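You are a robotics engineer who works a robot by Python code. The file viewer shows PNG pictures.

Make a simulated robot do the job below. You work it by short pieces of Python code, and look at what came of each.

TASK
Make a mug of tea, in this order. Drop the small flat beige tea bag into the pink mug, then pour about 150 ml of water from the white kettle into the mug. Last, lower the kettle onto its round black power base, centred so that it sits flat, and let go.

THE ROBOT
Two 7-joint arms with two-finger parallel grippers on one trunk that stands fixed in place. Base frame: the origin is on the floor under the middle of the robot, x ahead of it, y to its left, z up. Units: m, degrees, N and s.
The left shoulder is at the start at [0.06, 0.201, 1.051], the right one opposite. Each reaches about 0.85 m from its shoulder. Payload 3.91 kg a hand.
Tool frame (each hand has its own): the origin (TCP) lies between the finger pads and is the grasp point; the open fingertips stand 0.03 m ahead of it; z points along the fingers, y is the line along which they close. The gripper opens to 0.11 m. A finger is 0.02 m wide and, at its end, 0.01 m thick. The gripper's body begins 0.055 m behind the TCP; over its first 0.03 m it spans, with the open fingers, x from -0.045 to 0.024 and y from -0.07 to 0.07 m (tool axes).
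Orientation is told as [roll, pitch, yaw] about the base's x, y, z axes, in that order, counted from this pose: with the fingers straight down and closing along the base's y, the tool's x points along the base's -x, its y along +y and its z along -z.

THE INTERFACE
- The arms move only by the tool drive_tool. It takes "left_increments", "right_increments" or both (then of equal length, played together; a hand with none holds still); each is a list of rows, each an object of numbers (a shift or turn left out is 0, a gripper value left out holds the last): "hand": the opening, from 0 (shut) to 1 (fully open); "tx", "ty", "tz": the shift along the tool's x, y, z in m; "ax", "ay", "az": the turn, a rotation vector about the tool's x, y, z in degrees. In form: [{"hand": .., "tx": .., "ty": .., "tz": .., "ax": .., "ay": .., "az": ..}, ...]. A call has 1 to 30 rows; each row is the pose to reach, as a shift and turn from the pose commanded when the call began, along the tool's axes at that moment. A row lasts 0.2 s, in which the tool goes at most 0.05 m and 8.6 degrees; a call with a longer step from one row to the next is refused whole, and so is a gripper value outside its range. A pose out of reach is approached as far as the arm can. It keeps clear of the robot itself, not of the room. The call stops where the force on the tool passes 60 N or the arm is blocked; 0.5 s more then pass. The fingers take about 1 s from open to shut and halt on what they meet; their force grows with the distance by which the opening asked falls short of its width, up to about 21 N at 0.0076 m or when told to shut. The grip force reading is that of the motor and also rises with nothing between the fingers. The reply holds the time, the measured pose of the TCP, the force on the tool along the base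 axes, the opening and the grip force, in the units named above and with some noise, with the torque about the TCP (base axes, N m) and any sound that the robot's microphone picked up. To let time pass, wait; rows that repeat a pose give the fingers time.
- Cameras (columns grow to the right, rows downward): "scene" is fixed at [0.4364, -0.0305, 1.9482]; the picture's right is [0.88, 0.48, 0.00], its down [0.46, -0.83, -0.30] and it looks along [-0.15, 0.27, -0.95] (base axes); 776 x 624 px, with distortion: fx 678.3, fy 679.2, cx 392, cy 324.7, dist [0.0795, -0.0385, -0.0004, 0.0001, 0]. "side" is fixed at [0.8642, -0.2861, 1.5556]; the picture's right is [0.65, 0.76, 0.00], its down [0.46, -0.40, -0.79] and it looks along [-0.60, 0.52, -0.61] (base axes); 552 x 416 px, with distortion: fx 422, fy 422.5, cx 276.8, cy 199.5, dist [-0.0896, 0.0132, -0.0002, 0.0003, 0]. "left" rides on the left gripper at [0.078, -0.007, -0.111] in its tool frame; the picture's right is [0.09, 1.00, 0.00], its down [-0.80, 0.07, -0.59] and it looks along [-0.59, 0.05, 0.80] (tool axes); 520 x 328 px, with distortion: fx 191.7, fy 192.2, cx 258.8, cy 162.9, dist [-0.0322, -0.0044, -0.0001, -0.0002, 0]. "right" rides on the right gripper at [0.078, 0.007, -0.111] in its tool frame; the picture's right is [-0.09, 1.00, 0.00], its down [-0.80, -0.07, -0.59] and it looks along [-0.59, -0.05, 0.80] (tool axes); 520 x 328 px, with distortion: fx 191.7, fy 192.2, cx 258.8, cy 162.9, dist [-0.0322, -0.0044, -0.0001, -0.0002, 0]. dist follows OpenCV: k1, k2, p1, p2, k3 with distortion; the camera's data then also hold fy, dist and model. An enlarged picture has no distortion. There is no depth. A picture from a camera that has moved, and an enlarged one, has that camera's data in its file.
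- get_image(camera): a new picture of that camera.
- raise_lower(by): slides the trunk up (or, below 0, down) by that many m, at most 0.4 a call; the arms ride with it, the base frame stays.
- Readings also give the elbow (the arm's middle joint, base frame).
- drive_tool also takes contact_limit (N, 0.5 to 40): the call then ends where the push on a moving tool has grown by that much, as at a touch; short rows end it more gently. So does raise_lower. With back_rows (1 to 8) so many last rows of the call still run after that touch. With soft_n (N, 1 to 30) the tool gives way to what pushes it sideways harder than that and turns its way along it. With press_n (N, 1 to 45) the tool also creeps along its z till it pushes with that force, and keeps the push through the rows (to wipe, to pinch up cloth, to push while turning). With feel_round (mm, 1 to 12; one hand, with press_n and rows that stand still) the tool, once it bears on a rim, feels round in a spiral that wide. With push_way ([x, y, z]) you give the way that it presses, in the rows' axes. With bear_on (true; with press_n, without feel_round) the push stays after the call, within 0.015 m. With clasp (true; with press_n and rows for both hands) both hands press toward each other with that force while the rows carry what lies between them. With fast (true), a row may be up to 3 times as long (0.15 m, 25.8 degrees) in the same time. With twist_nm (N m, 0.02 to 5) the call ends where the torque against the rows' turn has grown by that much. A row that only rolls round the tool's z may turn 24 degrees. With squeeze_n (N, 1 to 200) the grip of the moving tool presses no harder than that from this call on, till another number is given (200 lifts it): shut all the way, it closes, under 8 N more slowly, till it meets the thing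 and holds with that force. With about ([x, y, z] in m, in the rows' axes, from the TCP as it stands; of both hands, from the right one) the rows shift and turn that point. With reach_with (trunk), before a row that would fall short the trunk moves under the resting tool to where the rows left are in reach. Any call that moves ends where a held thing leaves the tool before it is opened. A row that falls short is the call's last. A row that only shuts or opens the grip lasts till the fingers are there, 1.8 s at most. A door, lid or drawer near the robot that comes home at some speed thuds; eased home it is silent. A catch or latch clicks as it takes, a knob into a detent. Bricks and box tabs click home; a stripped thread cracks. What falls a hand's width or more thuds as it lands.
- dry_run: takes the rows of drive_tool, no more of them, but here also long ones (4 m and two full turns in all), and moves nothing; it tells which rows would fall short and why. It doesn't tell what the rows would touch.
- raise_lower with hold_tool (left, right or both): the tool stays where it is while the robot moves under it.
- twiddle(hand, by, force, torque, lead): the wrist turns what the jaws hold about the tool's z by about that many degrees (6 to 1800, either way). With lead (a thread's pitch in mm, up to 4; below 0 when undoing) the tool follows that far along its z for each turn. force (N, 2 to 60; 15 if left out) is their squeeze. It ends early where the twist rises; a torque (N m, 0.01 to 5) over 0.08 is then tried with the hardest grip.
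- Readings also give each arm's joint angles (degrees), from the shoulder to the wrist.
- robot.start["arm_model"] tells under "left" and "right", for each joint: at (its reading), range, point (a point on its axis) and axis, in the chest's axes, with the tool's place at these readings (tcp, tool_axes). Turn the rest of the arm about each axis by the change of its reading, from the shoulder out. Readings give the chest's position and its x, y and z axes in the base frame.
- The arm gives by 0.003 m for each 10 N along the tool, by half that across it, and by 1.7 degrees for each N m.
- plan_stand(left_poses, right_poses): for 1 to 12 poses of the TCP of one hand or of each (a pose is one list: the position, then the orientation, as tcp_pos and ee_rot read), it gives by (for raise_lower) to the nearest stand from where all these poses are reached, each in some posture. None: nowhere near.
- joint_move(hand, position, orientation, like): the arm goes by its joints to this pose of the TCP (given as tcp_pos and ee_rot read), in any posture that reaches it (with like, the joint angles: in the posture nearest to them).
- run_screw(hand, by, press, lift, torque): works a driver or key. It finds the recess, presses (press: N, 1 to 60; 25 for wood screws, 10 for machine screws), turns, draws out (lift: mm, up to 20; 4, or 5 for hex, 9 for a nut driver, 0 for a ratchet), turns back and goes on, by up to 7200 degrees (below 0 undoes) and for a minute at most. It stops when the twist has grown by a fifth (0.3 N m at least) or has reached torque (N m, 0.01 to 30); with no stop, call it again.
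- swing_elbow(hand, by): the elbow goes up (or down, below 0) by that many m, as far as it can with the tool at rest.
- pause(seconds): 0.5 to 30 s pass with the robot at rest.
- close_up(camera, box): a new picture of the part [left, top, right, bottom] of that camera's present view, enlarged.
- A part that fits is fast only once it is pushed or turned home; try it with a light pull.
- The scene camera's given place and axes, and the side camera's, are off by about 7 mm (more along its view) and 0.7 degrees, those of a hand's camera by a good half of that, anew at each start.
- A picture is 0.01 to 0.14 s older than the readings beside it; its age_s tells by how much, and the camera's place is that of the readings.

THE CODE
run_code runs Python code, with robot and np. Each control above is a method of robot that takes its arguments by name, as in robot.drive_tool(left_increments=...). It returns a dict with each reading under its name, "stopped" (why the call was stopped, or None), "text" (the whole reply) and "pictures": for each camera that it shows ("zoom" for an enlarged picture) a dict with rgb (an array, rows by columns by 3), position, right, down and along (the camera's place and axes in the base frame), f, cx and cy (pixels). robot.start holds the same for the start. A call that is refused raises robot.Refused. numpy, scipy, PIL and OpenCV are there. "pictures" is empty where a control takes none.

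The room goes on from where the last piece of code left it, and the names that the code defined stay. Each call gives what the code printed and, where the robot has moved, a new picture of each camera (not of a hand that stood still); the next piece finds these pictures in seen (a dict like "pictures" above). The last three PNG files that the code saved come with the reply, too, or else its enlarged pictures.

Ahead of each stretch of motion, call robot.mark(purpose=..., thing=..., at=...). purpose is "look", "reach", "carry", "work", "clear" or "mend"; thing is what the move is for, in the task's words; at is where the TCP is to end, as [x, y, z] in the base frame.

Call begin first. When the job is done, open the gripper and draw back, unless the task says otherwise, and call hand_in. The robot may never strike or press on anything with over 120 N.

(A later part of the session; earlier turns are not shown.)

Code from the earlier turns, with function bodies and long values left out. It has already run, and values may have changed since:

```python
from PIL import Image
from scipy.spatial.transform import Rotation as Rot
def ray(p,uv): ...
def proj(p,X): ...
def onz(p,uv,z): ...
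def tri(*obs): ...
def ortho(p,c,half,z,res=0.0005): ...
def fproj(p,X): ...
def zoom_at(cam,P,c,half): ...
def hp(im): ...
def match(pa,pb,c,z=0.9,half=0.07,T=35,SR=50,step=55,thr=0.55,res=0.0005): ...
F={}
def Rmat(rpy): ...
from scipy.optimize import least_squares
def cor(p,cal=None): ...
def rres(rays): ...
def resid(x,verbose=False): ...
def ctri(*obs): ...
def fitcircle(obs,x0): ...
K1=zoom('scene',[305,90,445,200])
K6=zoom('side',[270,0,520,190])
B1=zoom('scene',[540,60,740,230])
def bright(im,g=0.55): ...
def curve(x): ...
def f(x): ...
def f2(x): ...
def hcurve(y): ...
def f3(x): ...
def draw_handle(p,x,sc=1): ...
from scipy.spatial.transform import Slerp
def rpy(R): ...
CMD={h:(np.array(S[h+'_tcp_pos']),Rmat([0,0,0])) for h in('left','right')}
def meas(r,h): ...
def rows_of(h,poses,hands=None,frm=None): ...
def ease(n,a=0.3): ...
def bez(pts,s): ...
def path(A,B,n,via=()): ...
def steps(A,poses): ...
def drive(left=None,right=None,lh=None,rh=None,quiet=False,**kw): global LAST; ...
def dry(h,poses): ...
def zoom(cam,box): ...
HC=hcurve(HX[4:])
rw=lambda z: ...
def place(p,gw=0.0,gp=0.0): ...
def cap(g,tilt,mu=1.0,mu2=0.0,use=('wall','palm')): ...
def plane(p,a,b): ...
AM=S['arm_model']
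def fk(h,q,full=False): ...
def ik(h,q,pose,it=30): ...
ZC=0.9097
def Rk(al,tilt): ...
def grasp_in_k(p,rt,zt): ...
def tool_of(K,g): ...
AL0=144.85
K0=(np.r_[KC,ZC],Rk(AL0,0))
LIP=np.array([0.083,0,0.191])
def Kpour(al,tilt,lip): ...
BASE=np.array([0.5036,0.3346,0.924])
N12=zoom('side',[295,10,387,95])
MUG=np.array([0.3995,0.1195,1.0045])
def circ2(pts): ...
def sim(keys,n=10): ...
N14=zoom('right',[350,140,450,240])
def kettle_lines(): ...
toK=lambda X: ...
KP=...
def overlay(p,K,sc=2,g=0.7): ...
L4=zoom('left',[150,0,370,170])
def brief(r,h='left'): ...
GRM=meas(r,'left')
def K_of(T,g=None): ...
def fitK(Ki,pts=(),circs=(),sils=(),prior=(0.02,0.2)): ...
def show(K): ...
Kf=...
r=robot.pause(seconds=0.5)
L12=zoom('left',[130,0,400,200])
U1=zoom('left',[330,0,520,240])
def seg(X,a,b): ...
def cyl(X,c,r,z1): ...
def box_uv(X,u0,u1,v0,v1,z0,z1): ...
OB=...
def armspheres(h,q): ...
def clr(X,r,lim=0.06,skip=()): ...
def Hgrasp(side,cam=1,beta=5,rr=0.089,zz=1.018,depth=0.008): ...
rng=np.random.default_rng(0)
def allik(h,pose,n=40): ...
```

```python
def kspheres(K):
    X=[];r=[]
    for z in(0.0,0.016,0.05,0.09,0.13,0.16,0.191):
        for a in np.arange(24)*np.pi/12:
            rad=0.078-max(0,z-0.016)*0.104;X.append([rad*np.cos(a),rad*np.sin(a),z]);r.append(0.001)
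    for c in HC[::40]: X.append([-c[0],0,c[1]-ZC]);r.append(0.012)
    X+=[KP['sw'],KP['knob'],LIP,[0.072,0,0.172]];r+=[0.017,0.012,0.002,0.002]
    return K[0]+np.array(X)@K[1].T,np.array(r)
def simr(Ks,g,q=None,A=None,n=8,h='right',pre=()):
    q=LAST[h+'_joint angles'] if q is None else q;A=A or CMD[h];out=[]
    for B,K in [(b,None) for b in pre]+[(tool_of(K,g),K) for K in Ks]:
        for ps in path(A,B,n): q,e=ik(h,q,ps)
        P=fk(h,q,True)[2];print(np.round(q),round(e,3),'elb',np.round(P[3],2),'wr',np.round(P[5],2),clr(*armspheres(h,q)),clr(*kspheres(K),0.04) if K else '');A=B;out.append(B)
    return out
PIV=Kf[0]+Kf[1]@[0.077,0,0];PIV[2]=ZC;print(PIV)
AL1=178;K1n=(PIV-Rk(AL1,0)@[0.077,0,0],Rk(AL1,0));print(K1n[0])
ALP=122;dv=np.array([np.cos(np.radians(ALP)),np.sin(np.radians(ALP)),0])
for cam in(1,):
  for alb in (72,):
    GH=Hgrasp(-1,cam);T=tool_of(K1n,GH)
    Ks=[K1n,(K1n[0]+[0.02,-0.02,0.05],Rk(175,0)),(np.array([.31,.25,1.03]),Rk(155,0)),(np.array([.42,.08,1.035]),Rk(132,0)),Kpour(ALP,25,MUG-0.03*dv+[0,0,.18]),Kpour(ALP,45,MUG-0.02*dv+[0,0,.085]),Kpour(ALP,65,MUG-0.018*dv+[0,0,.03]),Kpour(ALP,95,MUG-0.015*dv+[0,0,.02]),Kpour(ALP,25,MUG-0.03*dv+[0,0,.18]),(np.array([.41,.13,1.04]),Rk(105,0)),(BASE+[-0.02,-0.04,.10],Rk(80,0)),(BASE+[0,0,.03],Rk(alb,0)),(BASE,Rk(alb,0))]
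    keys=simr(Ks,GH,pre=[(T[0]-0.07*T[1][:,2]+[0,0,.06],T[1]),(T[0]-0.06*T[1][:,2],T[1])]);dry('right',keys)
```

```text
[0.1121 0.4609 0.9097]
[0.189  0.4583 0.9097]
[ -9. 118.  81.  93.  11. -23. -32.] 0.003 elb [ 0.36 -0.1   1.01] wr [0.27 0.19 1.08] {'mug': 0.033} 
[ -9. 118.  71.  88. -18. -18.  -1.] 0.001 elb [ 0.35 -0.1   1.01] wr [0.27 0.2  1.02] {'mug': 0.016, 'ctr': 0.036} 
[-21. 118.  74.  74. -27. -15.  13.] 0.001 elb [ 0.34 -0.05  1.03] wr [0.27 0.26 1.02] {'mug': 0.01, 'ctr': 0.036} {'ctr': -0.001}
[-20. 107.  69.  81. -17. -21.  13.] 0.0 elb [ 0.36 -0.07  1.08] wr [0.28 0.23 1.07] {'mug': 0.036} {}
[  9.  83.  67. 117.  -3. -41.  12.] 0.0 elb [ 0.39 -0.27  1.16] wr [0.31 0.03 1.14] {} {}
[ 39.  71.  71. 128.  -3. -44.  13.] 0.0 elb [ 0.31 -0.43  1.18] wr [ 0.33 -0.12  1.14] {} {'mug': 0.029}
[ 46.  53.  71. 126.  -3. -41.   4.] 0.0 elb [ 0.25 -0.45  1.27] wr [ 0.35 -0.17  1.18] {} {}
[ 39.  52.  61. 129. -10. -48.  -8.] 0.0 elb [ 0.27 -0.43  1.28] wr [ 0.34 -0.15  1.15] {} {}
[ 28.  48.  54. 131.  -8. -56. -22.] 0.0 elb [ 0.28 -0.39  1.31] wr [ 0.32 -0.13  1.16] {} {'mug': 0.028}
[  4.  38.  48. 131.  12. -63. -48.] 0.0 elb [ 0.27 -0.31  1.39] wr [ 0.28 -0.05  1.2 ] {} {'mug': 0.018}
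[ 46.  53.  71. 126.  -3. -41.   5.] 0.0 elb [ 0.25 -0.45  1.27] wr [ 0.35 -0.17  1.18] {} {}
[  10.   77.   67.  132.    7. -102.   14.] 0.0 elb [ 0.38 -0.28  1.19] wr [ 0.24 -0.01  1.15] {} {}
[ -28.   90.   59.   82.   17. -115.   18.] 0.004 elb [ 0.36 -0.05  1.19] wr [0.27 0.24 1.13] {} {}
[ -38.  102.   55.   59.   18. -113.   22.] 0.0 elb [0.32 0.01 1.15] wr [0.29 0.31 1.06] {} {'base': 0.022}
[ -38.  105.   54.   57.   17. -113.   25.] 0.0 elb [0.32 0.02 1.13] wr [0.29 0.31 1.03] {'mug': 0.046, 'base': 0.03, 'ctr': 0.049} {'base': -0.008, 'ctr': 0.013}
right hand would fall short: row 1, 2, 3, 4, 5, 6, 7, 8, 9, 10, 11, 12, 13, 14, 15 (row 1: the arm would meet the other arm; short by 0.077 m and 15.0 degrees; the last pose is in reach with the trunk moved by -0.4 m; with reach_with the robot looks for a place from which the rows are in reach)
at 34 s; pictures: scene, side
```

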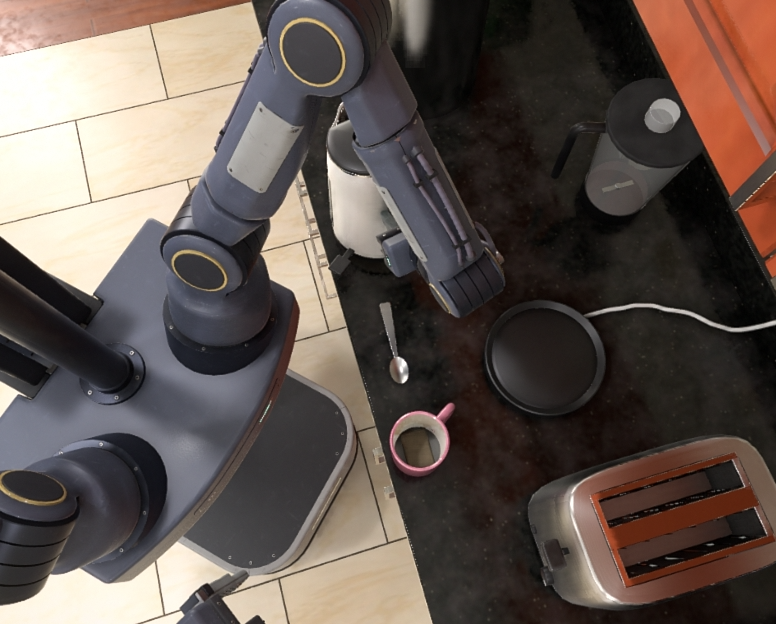

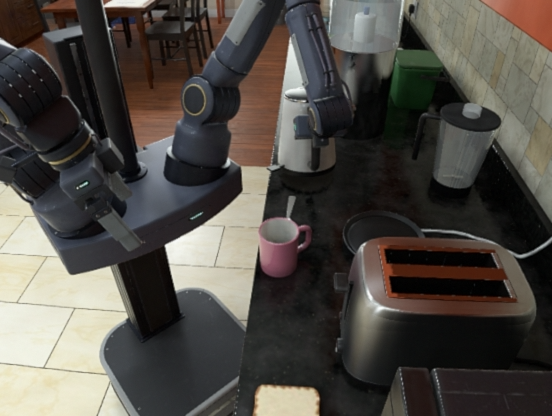

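```python
def swivel(h,q):
    P=fk(h,q,True)[2];a=P[5]-P[1];a/=np.linalg.norm(a);up=np.array([0,0,1.])-a*a[2];up/=np.linalg.norm(up);sd=np.cross(a,up)*(1 if h=='right' else -1);e=P[3]-P[1]
    return np.degrees(np.arctan2(e@sd,e@up))
def iks(h,q,pose,sw):
    lim=np.array(AM[h]['range'])
    def f(q):
        T,R=fk(h,q);return np.r_[pose[0]-T,0.3*Rot.from_matrix(pose[1]@R.T).as_rotvec(),0.0003*(swivel(h,q)-sw)]
    s=least_squares(f,np.clip(q,lim[:,0]+.01,lim[:,1]-.01),bounds=(lim[:,0],lim[:,1]),max_nfev=60);return s.x,np.linalg.norm(s.fun[:6])
print('swivel now',swivel('right',LAST['right_joint angles']),[round(swivel('right',q)) for q in([-40.2,24.9,8.3,71.1,-16.9,99.2,47.7],[-18.6,46.7,12,74.6,-27.1,53.7,-3.3],[-39.1,46.8,14.7,73.5,-22.8,80.8,16.7])])
GH=Hgrasp(-1,1)
for sw in(10,35):
    q=np.array([-50,60,20,80,0,-50,60.])
    for B in keys:
        q,e=iks('right',q,B,sw);P=fk('right',q,True)[2];print(np.round(q),round(e,3),'elb',np.round(P[3],2),'wr',np.round(P[5],2),clr(*armspheres('right',q)))
    print()
pl=[list(map(float,np.r_[k[0],rpy(k[1])])) for k in (keys[1],keys[2],keys[6],keys[8],keys[9],keys[-1])]
print(robot.plan_stand(right_poses=pl)['text'])
```

```text
swivel now 25.59192189413404 [24, 28, 25]
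[-59.  71.  -0.  93. -33. -57. 103.] 0.0 elb [0.22 0.02 1.34] wr [0.27 0.19 1.08] {}
[-59.  81.  -1.  88. -32. -61. 101.] 0.0 elb [0.23 0.05 1.29] wr [0.27 0.2  1.02] {'mug': 0.055, 'ctr': 0.035}
[-61.  87.   0.  74. -32. -52. 105.] 0.0 elb [0.22 0.07 1.26] wr [0.27 0.26 1.02] {'ctr': 0.035}
[-60.  78.   0.  81. -30. -51. 104.] 0.0 elb [0.22 0.04 1.31] wr [0.28 0.23 1.07] {}
[-47.  50.  -6. 117. -24. -61.  97.] 0.0 elb [ 0.24 -0.1   1.41] wr [0.31 0.03 1.14] {}
[-29.  37. -15. 128. -27. -66.  96.] 0.0 elb [ 0.24 -0.2   1.43] wr [ 0.33 -0.12  1.14] {}
[-27.  27. -22. 126. -29. -59.  75.] 0.0 elb [ 0.2  -0.24  1.45] wr [ 0.35 -0.17  1.18] {}
[-25.  33. -18. 129. -24. -65.  50.] 0.0 elb [ 0.23 -0.23  1.43] wr [ 0.34 -0.15  1.15] {}
[-31.  34. -17. 131. -16. -66.  27.] 0.0 elb [ 0.22 -0.21  1.44] wr [ 0.32 -0.13  1.16] {}
[-48.  28. -14. 131.   5. -58. -13.] 0.0 elb [ 0.17 -0.19  1.46] wr [ 0.28 -0.05  1.2 ] {}
[-27.  27. -22. 126. -29. -59.  75.] 0.0 elb [ 0.2  -0.24  1.45] wr [ 0.35 -0.17  1.18] {}
[-50.  42.  -6. 132.  32. -78.  76.] 0.0 elb [ 0.21 -0.12  1.44] wr [ 0.24 -0.01  1.15] {}
[-62.  70.   1.  82.  72. -85.  48.] 0.0 elb [0.21 0.02 1.35] wr [0.27 0.24 1.13] {}
[-63.  88.   1.  59.  78. -90.  43.] 0.0 elb [0.21 0.08 1.25] wr [0.29 0.31 1.06] {}
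[-62.  92.   1.  57.  77. -90.  45.] 0.0 elb [0.22 0.08 1.23] wr [0.29 0.31 1.03] {'mug': 0.046, 'base': 0.03, 'ctr': 0.049}

[-41.  75.  23.  93. -37. -46.  84.] 0.0 elb [ 0.31 -0.03  1.3 ] wr [0.27 0.19 1.08] {}
[-42.  84.  20.  88. -40. -50.  83.] 0.0 elb [ 0.31 -0.    1.25] wr [0.27 0.2  1.02] {'mug': 0.055, 'ctr': 0.035}
[-47.  89.  21.  74. -40. -43.  88.] 0.0 elb [0.29 0.03 1.23] wr [0.27 0.26 1.02] {'ctr': 0.035}
[-45.  81.  23.  81. -35. -42.  85.] 0.0 elb [ 0.3  -0.    1.27] wr [0.28 0.23 1.07] {}
[-21.  53.  25. 117. -23. -52.  72.] 0.0 elb [ 0.31 -0.18  1.37] wr [0.31 0.03 1.14] {}
[  6.  39.  25. 128. -24. -56.  72.] 0.0 elb [ 0.27 -0.31  1.38] wr [ 0.33 -0.12  1.14] {}
[ 18.  29.  32. 126. -23. -48.  49.] 0.0 elb [ 0.22 -0.35  1.4 ] wr [ 0.35 -0.17  1.18] {}
[ 14.  35.  27. 129. -21. -56.  25.] 0.0 elb [ 0.25 -0.34  1.39] wr [ 0.34 -0.15  1.15] {}
[  7.  36.  28. 131. -13. -60.   1.] 0.0 elb [ 0.26 -0.32  1.39] wr [ 0.32 -0.13  1.16] {}
[ -6.  33.  36. 131.  11. -62. -40.] 0.0 elb [ 0.24 -0.28  1.41] wr [ 0.28 -0.05  1.2 ] {}
[ 18.  29.  32. 126. -23. -48.  49.] 0.0 elb [ 0.22 -0.35  1.4 ] wr [ 0.35 -0.17  1.18] {}
[-20.  47.  29. 132.  26. -90.  55.] 0.0 elb [ 0.29 -0.2   1.39] wr [ 0.24 -0.01  1.15] {}
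[ -46.   74.   26.   82.   53. -100.   40.] 0.0 elb [ 0.29 -0.01  1.31] wr [0.27 0.24 1.13] {}
[ -51.   91.   23.   59.   55. -102.   38.] 0.0 elb [0.27 0.05 1.23] wr [0.29 0.31 1.06] {}
[ -51.   94.   22.   57.   55. -102.   40.] 0.0 elb [0.27 0.05 1.21] wr [0.29 0.31 1.03] {'mug': 0.046, 'base': 0.03, 'ctr': 0.049}

solution.py:74: UserWarning: Gimbal lock detected. Setting third angle to zero since it is not possible to uniquely determine all angles.
by: None
at 34 s; pictures: scene, side
```

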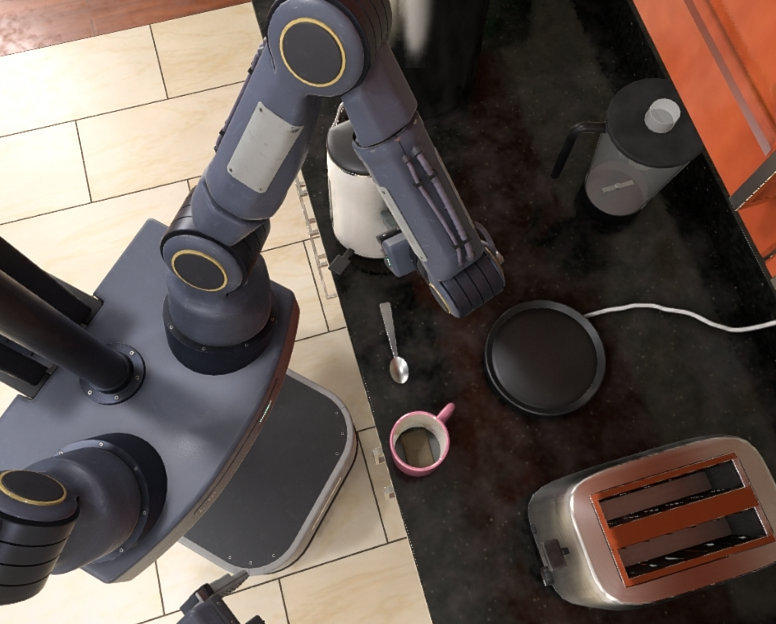

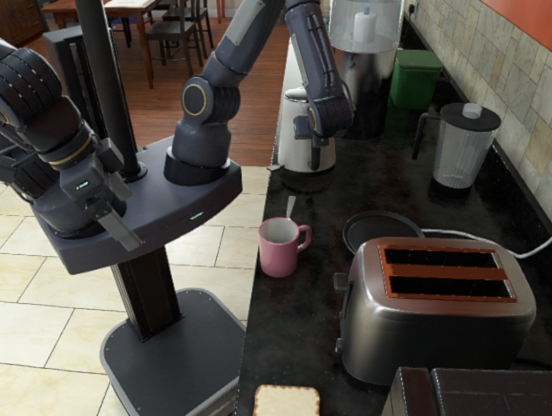

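```python
import warnings;warnings.filterwarnings('ignore')
for i,k in enumerate(keys):
    print(i,k[0],robot.plan_stand(right_poses=[list(map(float,np.r_[k[0],rpy(k[1])]))])['text'])
# left: pivot the kettle on its front edge, then let it down flat
Tnow=CMD['left'];Tflat=GRM
def rotabout(T,c,R): return (c+R@(T[0]-c),R@T[1])
n=16;sy=ease(n);sl=np.r_[np.zeros(6),ease(n-6)];slp=Slerp([0,1],Rot.from_matrix([Tnow[1],Tflat[1]]))
pv=[]
for a,b in zip(sy,sl):
    T=((1-b)*Tnow[0]+b*(Tflat[0]+[0,0,0.001]-0.002*K0[1][:,0]),slp(min(b,1)).as_matrix())
    pv.append(rotabout(T,PIV,Rk(a*(AL1-AL0),0)))
print(steps(CMD['left'],pv));dry('left',pv)
q=LAST['left_joint angles']
for ps in pv[::3]: q,e=ik('left',q,ps);print(np.round(q),clr(*armspheres('left',q),0.15))
```

```text
0 [0.2758 0.3932 1.078 ] by: 0.0
1 [0.2761 0.4032 1.018 ] by: 0.0
2 [0.2782 0.4631 1.018 ] by: 0.0
3 [0.2984 0.4385 1.068 ] by: None
4 [0.394  0.2196 1.1383] by: 0.0
5 [0.4855 0.0192 1.1433] by: 0.0
6 [ 0.5233 -0.0635  1.1822] by: 0.0
7 [ 0.5123 -0.046   1.1526] by: 0.0
8 [ 0.4941 -0.0167  1.1554] by: 0.0
9 [0.4499 0.0539 1.2031] by: 0.0
10 [ 0.5233 -0.0635  1.1822] by: 0.0
11 [0.4408 0.0461 1.1483] by: 0.0
12 [0.476  0.2056 1.1323] by: -0.3
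13 [0.4837 0.2475 1.0623] by: None
14 [0.4837 0.2475 1.0323] by: None
(np.float64(0.008751147650492591), np.float64(2.967566518949141))
every row is in reach
[ 15.  21.   5. 121. -49.  91. -12.] {}
[ 17.  22.   3. 117. -48.  92. -12.] {}
[ 20.  24.   1. 109. -45.  94. -14.] {}
[ 24.  27.  -2. 103. -41.  94. -14.] {'blh': 0.117, 'bl': 0.137, 'ctr': 0.145}
[ 28.  30.  -4.  97. -38.  94. -14.] {'blh': 0.086, 'bl': 0.095, 'cab': 0.139, 'base': 0.148, 'ctr': 0.133}
[ 29.  31.  -4.  95. -37.  94. -14.] {'blh': 0.078, 'bl': 0.082, 'cab': 0.136, 'base': 0.148, 'ctr': 0.128}
at 34 s; pictures: scene, side
```

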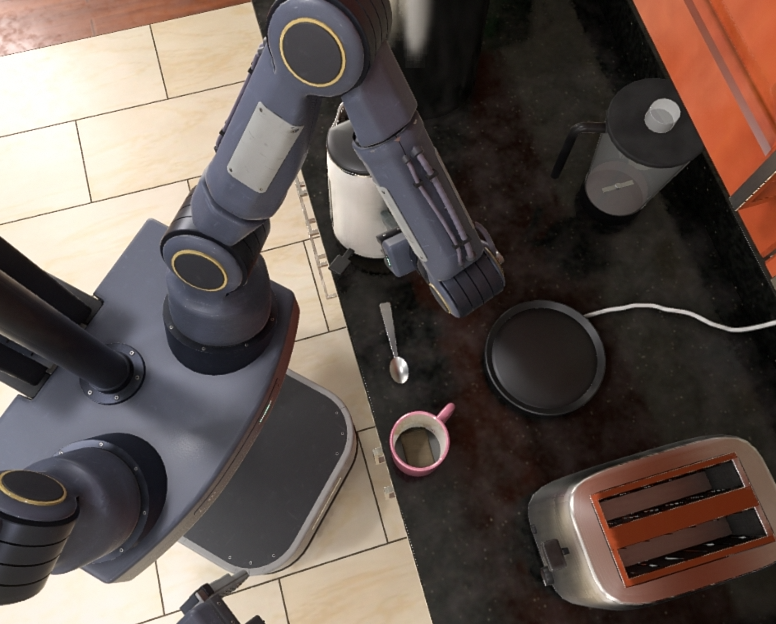

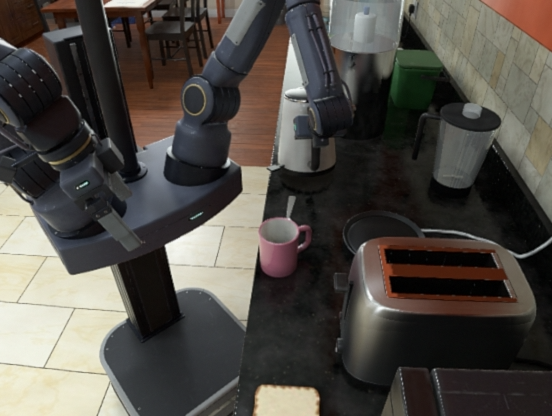

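```python
robot.mark(purpose='mend',thing='white kettle',at=pv[-1][0].tolist())
r=drive(left=pv+[pv[-1]],quiet=True);brief(r)
L13=zoom('left',[130,0,400,200]);overlay(L13,K1n).save('g.png')
L14=zoom('scene',[330,90,490,260]);overlay(L14,K1n,1).save('h1.png')
L15=zoom('side',[275,70,395,190]);overlay(L15,K1n,2).save('h2.png')
```

```text
t 37.5 stop None pos [0.2641, 0.4551, 1.0364] rot [0.1, 52.0, -2.1] F [4.6, -0.5, -1.4] mean None T [-0.03, 0.37, -0.04] open 0.0233 20.5 q [28.3, 31.1, -4.7, 94.9, -37.0, 94.9, -14.5] []
at 38 s; pictures: scene, left, side, g.png, h1.png, h2.png
```

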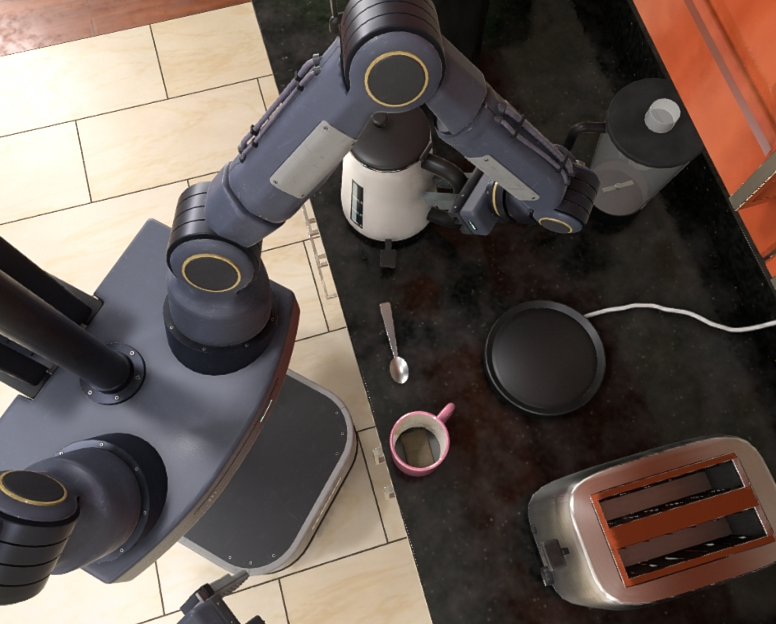

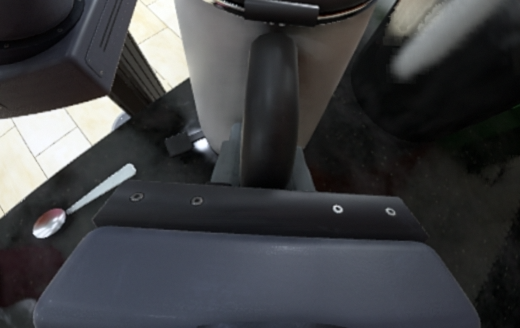

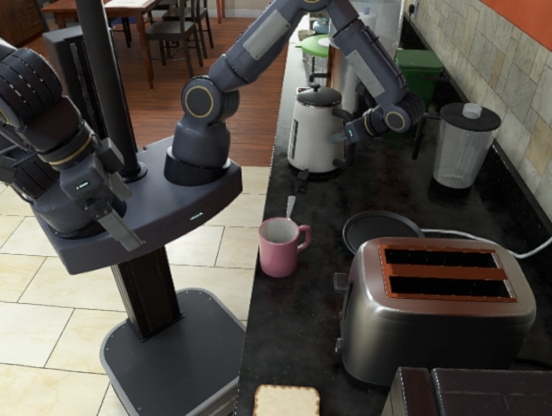

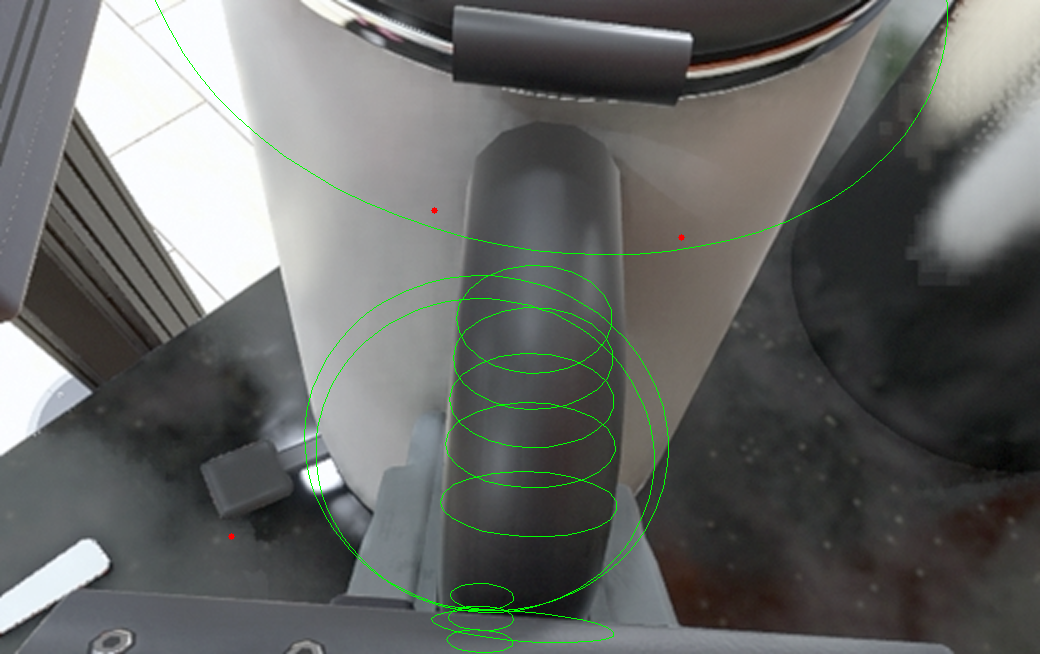

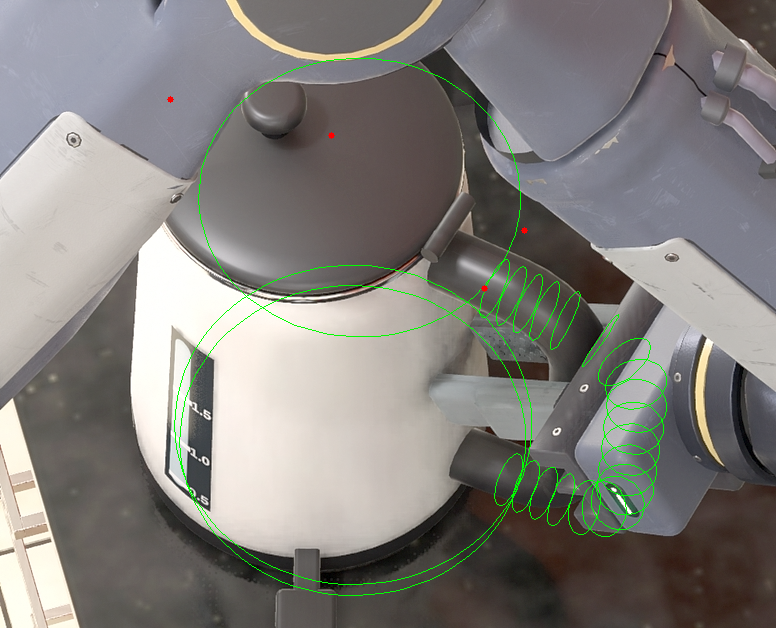

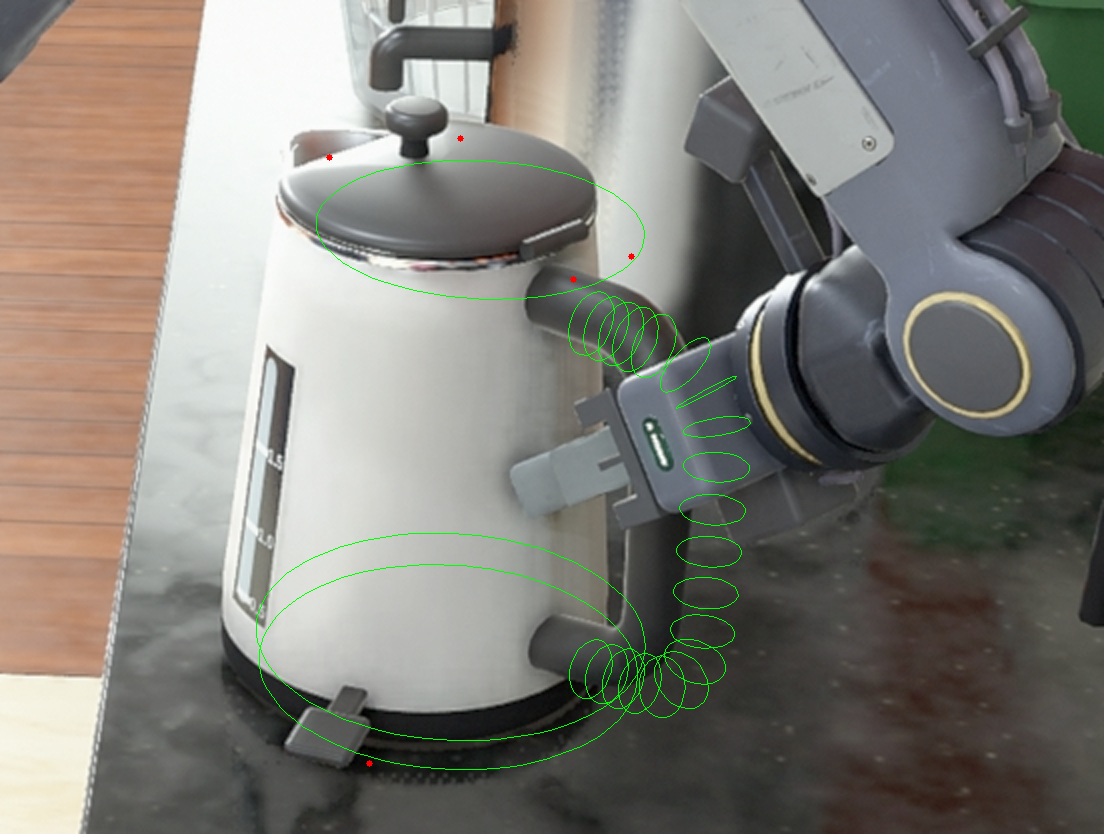

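```python
Kg=fitK((K1n[0]+[-.02,0,0],K1n[1]),[(L14,'hL',(427,256)),(L14,'hR',(471,196)),(L15,'hL',(525/2,252/2)),(L15,'hR',(586/2,228/2)),(L15,'sw',(328/2,735/2)),(L14,'knob',(274,106)),(L15,'knob',(416/2,112/2)),(L13,'sw',(245/2,478/2))],
 [(L14,'wb',[(280,556),(200,523),(400,536)]),(L14,'rim',[(306,303),(220,277),(380,285)]),(L15,'wb',[(205,357),(150,348),(260,346),(110.5,305)]),(L15,'bb',[(205,372),(260,361)]),(L15,'rim',[(225,136),(170,127)])])
show(Kg)
```

```text
pinch shift [ 0.0042 -0.0021  0.0011] rot [0.2398 0.4232 0.1099] res 1.78
K pos [0.166  0.4596 0.9099] yaw,tilt,roll [178.1108   0.423    0.2402] front edge z 0.9093666225195134 lip [0.0816 0.4632 1.1003]
at 38 s; pictures: none, as the robot has not moved
```

```python
A=CMD['left'];LP=(np.array([0.23,0.44,1.33]),Rmat([0,-12,-55]))
n=20;sl=Slerp([0,1],Rot.from_matrix([A[1],LP[1]]));ss=ease(n,0.25)
sm=lambda x:(lambda y:y*y*(3-2*y))(float(np.clip(x,0,1)))
pp=[(bez([A[0],A[0]-0.13*A[1][:,2],A[0]-0.17*A[1][:,2]+[0,0,0.03],LP[0]+[0.02,0,-0.13],LP[0]],s),sl(sm((s-0.12)/0.88)).as_matrix()) for s in ss]
print(steps(A,pp));q=LAST['left_joint angles'];KX,Kr=kspheres(Kg)
for ps in pp:
    q,e=ik('left',q,ps);X,rr=armspheres('left',q)
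    tips=ps[0]+np.array([[x,y,0.03] for x in(-.01,.01) for y in(-.035,.035)])@ps[1].T
    print(np.round(q),round(e,3),clr(X,rr,0.09),'kettle-tip',round((np.linalg.norm(tips[:,None]-KX,axis=2)-Kr).min(),3),'cam',round((np.linalg.norm(X[29]-KX,axis=1)-Kr).min(),3))
d=dry('left',pp)
```

```text
(np.float64(0.028261443251728177), np.float64(9.131312962829453))
[ 29.  31.  -5.  95. -37.  94. -15.] 0.0 {'blh': 0.078, 'bl': 0.082} kettle-tip 0.017 cam 0.081
[ 28.  31.  -5.  94. -37.  95. -15.] 0.0 {'blh': 0.076, 'bl': 0.082} kettle-tip 0.018 cam 0.088
[ 27.  31.  -4.  91. -36.  98. -15.] 0.0 {'blh': 0.073, 'bl': 0.084} kettle-tip 0.027 cam 0.102
[ 26.  32.  -4.  87. -35. 102. -16.] 0.0 {'blh': 0.073, 'bl': 0.085} kettle-tip 0.024 cam 0.124
[ 25.  32.  -3.  83. -35. 106. -17.] 0.0 {'blh': 0.075, 'bl': 0.079} kettle-tip 0.022 cam 0.149
[ 24.  31.  -2.  80. -35. 107. -20.] 0.0 {'blh': 0.083, 'bl': 0.082} kettle-tip 0.029 cam 0.169
[ 23.  29.  -1.  80. -35. 107. -23.] 0.0 {'bl': 0.089} kettle-tip 0.04 cam 0.185
[ 23.  25.   1.  80. -35. 105. -28.] 0.0 {'cab': 0.081} kettle-tip 0.049 cam 0.197
[ 24.  20.   3.  82. -34. 102. -34.] 0.0 {'cab': 0.065} kettle-tip 0.056 cam 0.207
[ 26.  15.   4.  85. -32.  99. -40.] 0.0 {'cab': 0.04} kettle-tip 0.063 cam 0.215
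[ 28.   9.   5.  88. -29.  95. -49.] 0.0 {'cab': 0.02} kettle-tip 0.072 cam 0.223
[ 30.   2.   5.  90. -25.  91. -58.] 0.0 {'cab': 0.013} kettle-tip 0.082 cam 0.22
[ 32.  -3.   4.  92. -20.  89. -69.] 0.0 {'cab': 0.019} kettle-tip 0.092 cam 0.219
[ 34.  -8.   1.  92. -14.  89. -79.] 0.0 {'cab': 0.034} kettle-tip 0.107 cam 0.224
[ 34. -12.  -1.  91. -10.  92. -87.] 0.0 {'urn': 0.089, 'cab': 0.05} kettle-tip 0.115 cam 0.234
[ 34. -14.  -4.  88.  -7.  95. -93.] 0.0 {'urn': 0.077, 'cab': 0.063} kettle-tip 0.128 cam 0.251
[ 34. -16.  -4.  85.  -5.  99. -95.] 0.0 {'urn': 0.071, 'cab': 0.071} kettle-tip 0.144 cam 0.269
[ 34. -16.  -4.  82.  -5. 102. -96.] 0.0 {'urn': 0.069, 'cab': 0.07} kettle-tip 0.157 cam 0.284
[ 34. -16.  -4.  80.  -5. 103. -96.] 0.0 {'urn': 0.068, 'cab': 0.068} kettle-tip 0.164 cam 0.291
[ 34. -16.  -4.  80.  -5. 104. -96.] 0.0 {'urn': 0.068, 'cab': 0.068} kettle-tip 0.165 cam 0.292
every row is in reach
at 38 s; pictures: scene, side
```

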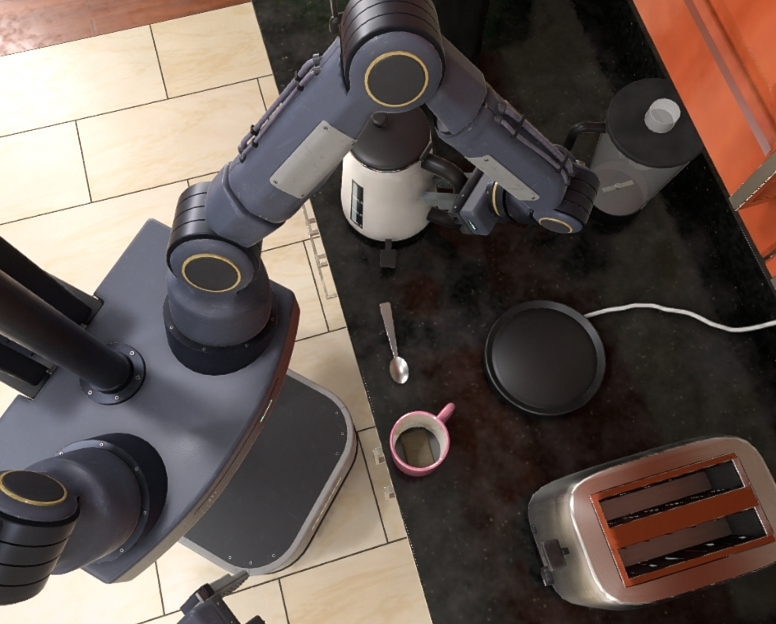

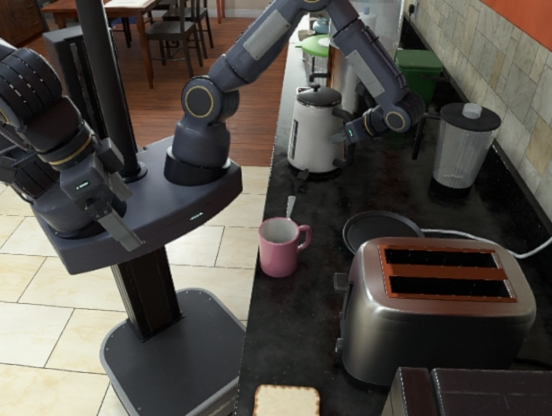

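```python
LP=(np.array([0.19,0.42,1.32]),Rmat([0,-12,-50]))
n=22;ss=ease(n,0.25);e0=rpy(A[1])
pp=[(bez([A[0],A[0]-0.13*A[1][:,2],A[0]-0.18*A[1][:,2]+[0,0,0.01],LP[0]+[0.04,-0.06,-0.14],LP[0]],s),Rmat([0,e0[1]+(-12-e0[1])*sm((s-0.15)/0.85),e0[2]+(-50-e0[2])*sm((s-0.14)/0.65)])) for s in ss]
print(steps(A,pp));q=LAST['left_joint angles'];mc={};mk=[]
for ps in pp:
    q,e=ik('left',q,ps);X,rr=armspheres('left',q)
    tips=ps[0]+np.array([[x,y,0.03] for x in(-.01,.01) for y in(-.035,.035)])@ps[1].T
    for k,v in clr(X,rr,0.1).items(): mc[k]=min(v,mc.get(k,1))
    mk.append(round(float((np.linalg.norm(tips[:,None]-KX,axis=2)-Kr).min()),3))
print(mc,mk);d=dry('left',pp)
if 'every row' in d['text'] and min(mc.values())>0.045 and min(mk)>0.015 and steps(A,pp)[1]<8.55:
    robot.mark(purpose='clear',thing='white kettle',at=LP[0].tolist())
    r=drive(left=[A]+pp,lh=[0.5]+[0.64]*n,quiet=True);brief(r)
    L16=zoom('scene',[325,85,485,275]);overlay(L16,Kg,1).save('h1.png')
    L17=zoom('side',[275,75,385,185]);overlay(L17,Kg,2).save('h2.png')
```

```text
(np.float64(0.02927848257243622), np.float64(9.292496131185274))
{'blh': 0.072, 'bl': 0.08, 'cab': 0.063, 'urn': 0.08} [0.017, 0.017, 0.024, 0.026, 0.023, 0.022, 0.03, 0.04, 0.048, 0.053, 0.058, 0.063, 0.068, 0.076, 0.089, 0.104, 0.114, 0.127, 0.14, 0.15, 0.155, 0.156]
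every row is in reach
at 38 s; pictures: scene, side
```

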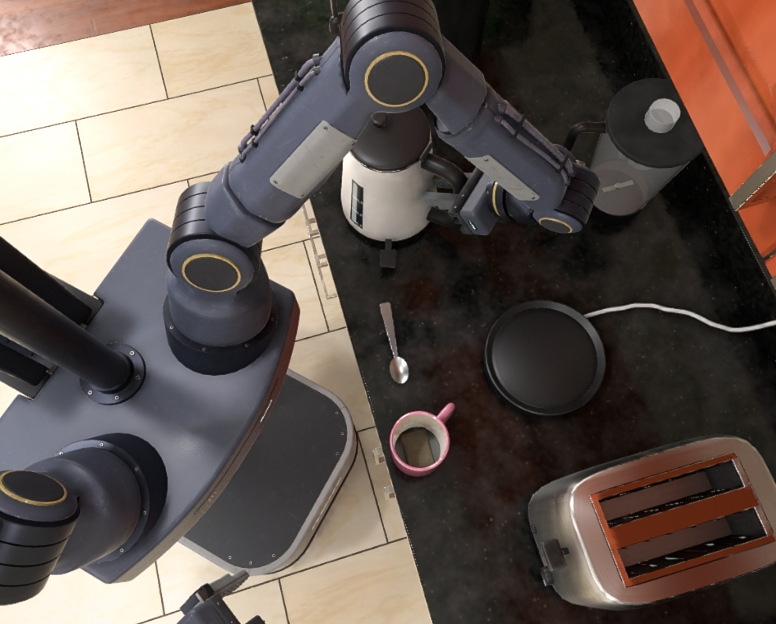

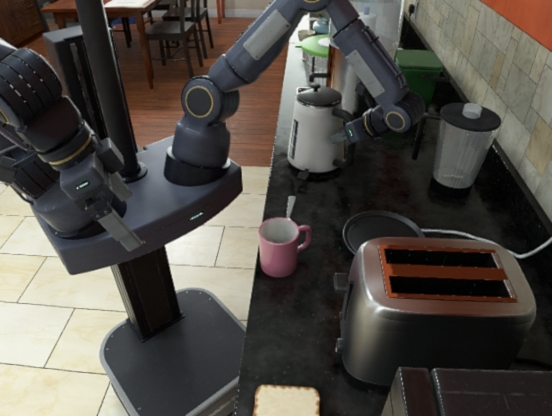

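```python
n=25;ss=ease(n,0.25)
pp=[(bez([A[0],A[0]-0.13*A[1][:,2],A[0]-0.18*A[1][:,2]+[0,0,0.01],LP[0]+[0.04,-0.06,-0.14],LP[0]],s),Rmat([0,e0[1]+(-12-e0[1])*sm((s-0.15)/0.85),e0[2]+(-50-e0[2])*sm((s-0.14)/0.65)])) for s in ss]
print(steps(A,pp))
robot.mark(purpose='clear',thing='white kettle',at=LP[0].tolist())
r=drive(left=[A]+pp,lh=[0.5]+[0.64]*n,quiet=True);brief(r)
L16=zoom('scene',[325,85,485,275]);overlay(L16,Kg,1).save('h1.png')
L17=zoom('side',[275,75,385,185]);overlay(L17,Kg,2).save('h2.png')
L18=zoom('side',[305,95,375,175]);Image.fromarray(bright(L18['rgb'],.5)).resize((1104,834),Image.LANCZOS).save('g.png')
```

```text
(np.float64(0.02571949874149443), np.float64(8.220248856084972))
t 44.8 stop None pos [0.1899, 0.419, 1.3211] rot [0.1, -12.2, -50.4] F [0.0, 0.9, 0.7] mean None T [0.0, 0.0, -0.02] open 0.07 0.0 q [22.2, -24.6, -10.9, 88.4, -9.4, 103.3, -87.5] []
at 45 s; pictures: scene, left, side, h1.png, h2.png, g.png
```

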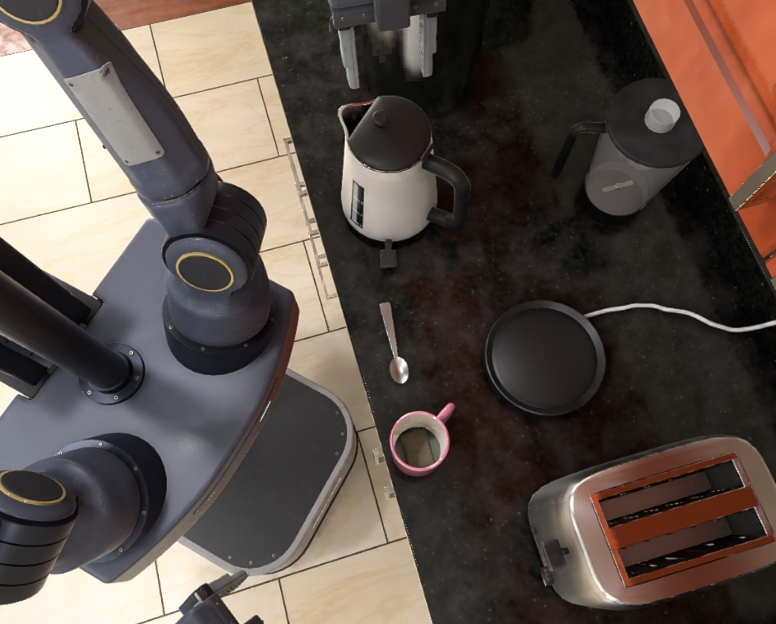

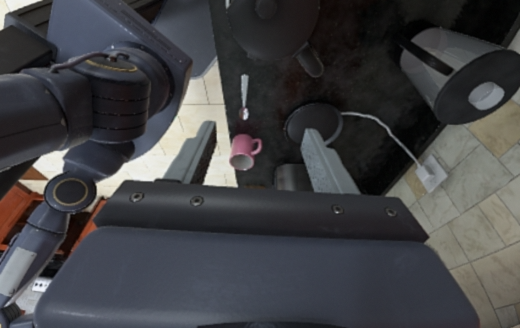

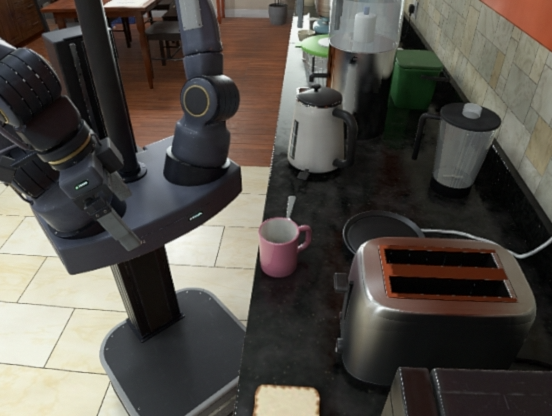

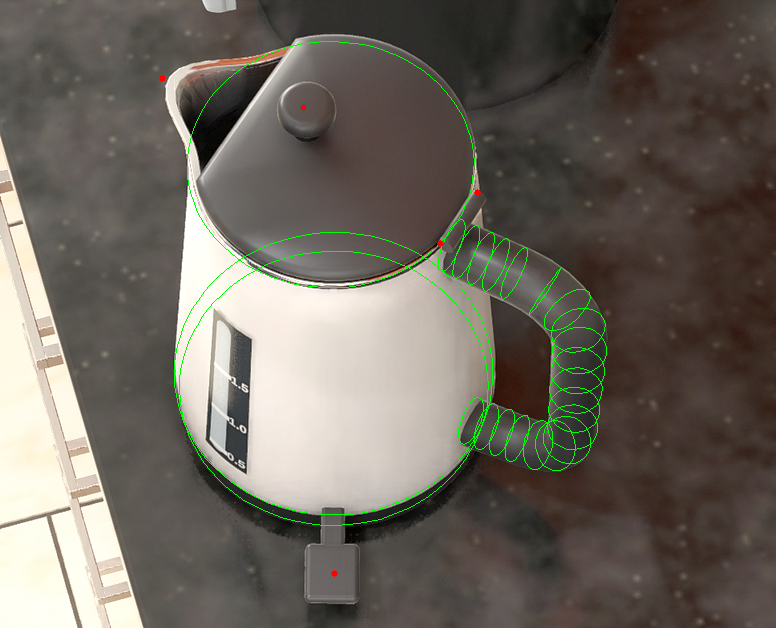

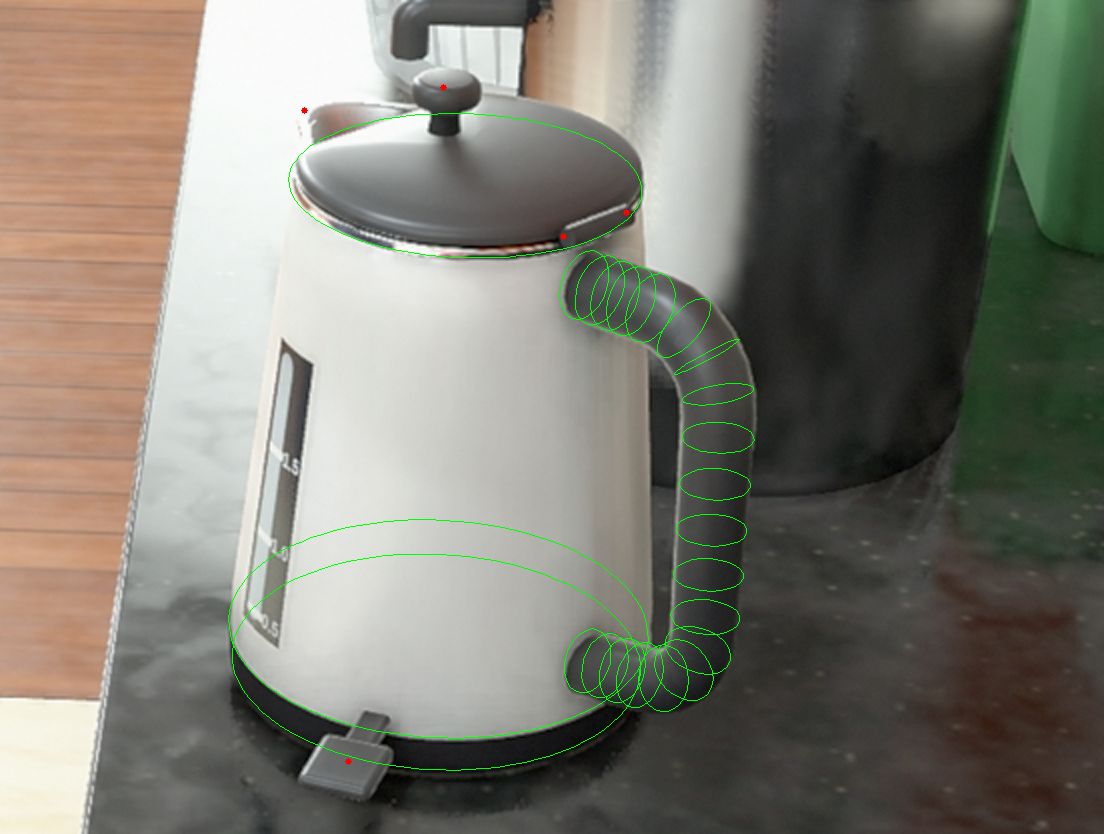

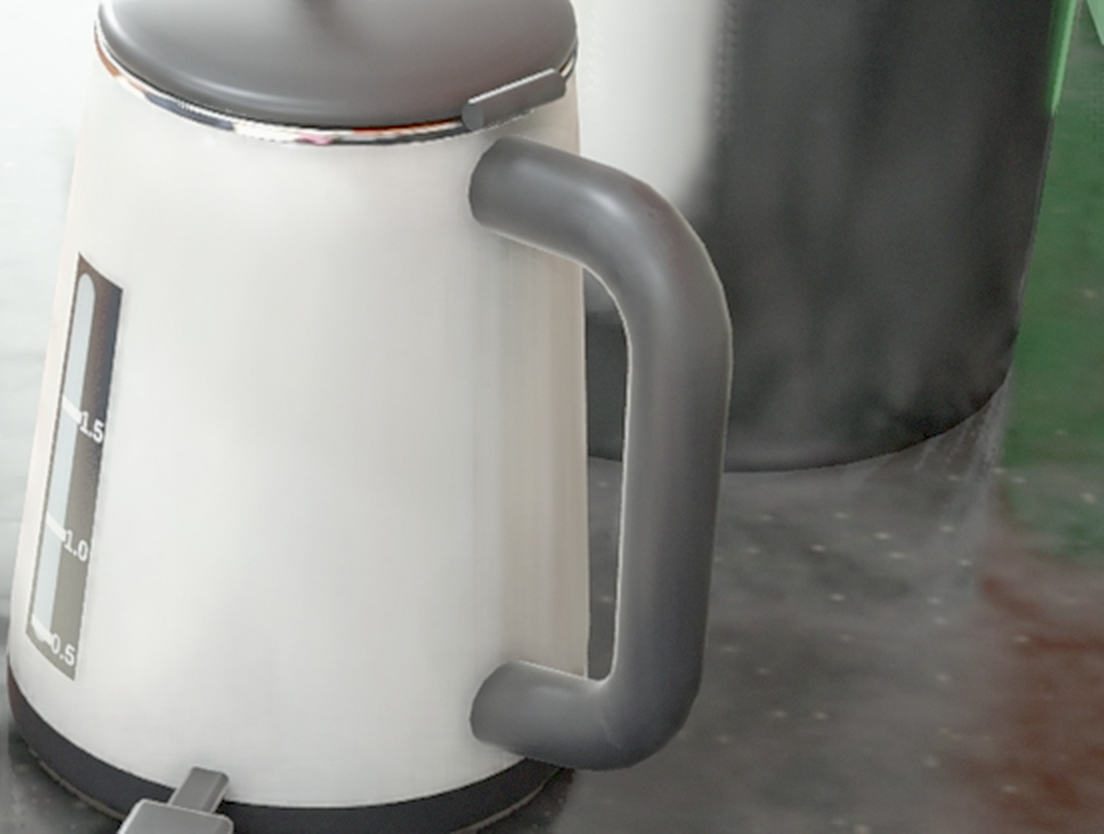

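```python
Kh=fitK((np.array([0.1665,0.4592,ZC]),Rk(178,0)),[(L16,'hL',(444,243)),(L16,'sw',(332,573)),(L17,'sw',(346/2,764/2)),(L18,'hL',(472/2,114/2)),(L16,'knob',(306,109)),(L17,'knob',(446/2,87/2))],
 [(L18,'wb',[(165,403),(240,391),(50,377)]),(L18,'rim',[(180,72),(100,61)]),(L16,'wb',[(280,505),(400,503)]),(L16,'rim',[(330,289),(477,165),(188,160)])]);show(Kh)
ALh=Rot.from_matrix(Kh[1]).as_euler('ZYX',degrees=True)[0];cc=Kh[0]+Kh[1]@[0,0,0.1]
Kh=(np.r_[cc[:2],ZC],Rk(ALh,0));print(Kh[0],ALh)
GH=Hgrasp(-1,1,beta=4,rr=0.090,zz=1.0185,depth=0.008);TH=tool_of(Kh,GH);PH=(TH[0]-0.062*TH[1][:,2],TH[1])
A=CMD['right'];print(np.degrees(Rot.from_matrix(A[1].T@PH[1]).magnitude()))
app=path(A,PH,24,via=[PH[0]-0.17*TH[1][:,2]+[0.02,0,0.12]]);print(steps(A,app))
Ks=[Kh,(Kh[0]+[0.02,-0.02,0.05],Rk(175,0)),(np.array([.31,.25,1.03]),Rk(155,0)),(np.array([.42,.08,1.035]),Rk(132,0)),Kpour(ALP,25,MUG-0.03*dv+[0,0,.18]),Kpour(ALP,45,MUG-0.02*dv+[0,0,.085]),Kpour(ALP,65,MUG-0.018*dv+[0,0,.03]),Kpour(ALP,95,MUG-0.015*dv+[0,0,.02]),Kpour(ALP,25,MUG-0.03*dv+[0,0,.18]),(np.array([.41,.13,1.04]),Rk(105,0)),(BASE+[-0.02,-0.04,.10],Rk(80,0)),(BASE+[0,0,.03],Rk(72,0)),(BASE,Rk(72,0))]
keys=[tool_of(K,GH) for K in Ks]
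dry('right',app[1::2]+keys+[(keys[-1][0]-0.065*keys[-1][1][:,2],keys[-1][1])])
for i,k in enumerate([PH]+keys): print(i,robot.plan_stand(right_poses=[list(map(float,np.r_[k[0],rpy(k[1])]))])['text'],end='; ')
```

```text
pinch shift [ 0.0006 -0.0006  0.0006] rot [ 0.306   0.2977 -0.4144] res 0.94
K pos [0.1667 0.4599 0.9096] yaw,tilt,roll [177.5863   0.2988   0.305 ] front edge z 0.9092322125841092 lip [0.0828 0.4645 1.1002]
[0.1662 0.4605 0.9097] 177.58634580807612
103.91869847751863
(np.float64(0.04146814769221652), np.float64(6.185636814138035))
every row is in reach
0 by: 0.0; 1 by: 0.0; 2 by: 0.0; 3 by: 0.0; 4 by: 0.0; 5 by: 0.0; 6 by: 0.0; 7 by: 0.0; 8 by: 0.0; 9 by: 0.0; 10 by: 0.0; 11 by: 0.0; 12 by: 0.0; 13 by: -0.1;
at 45 s; pictures: scene, side
```

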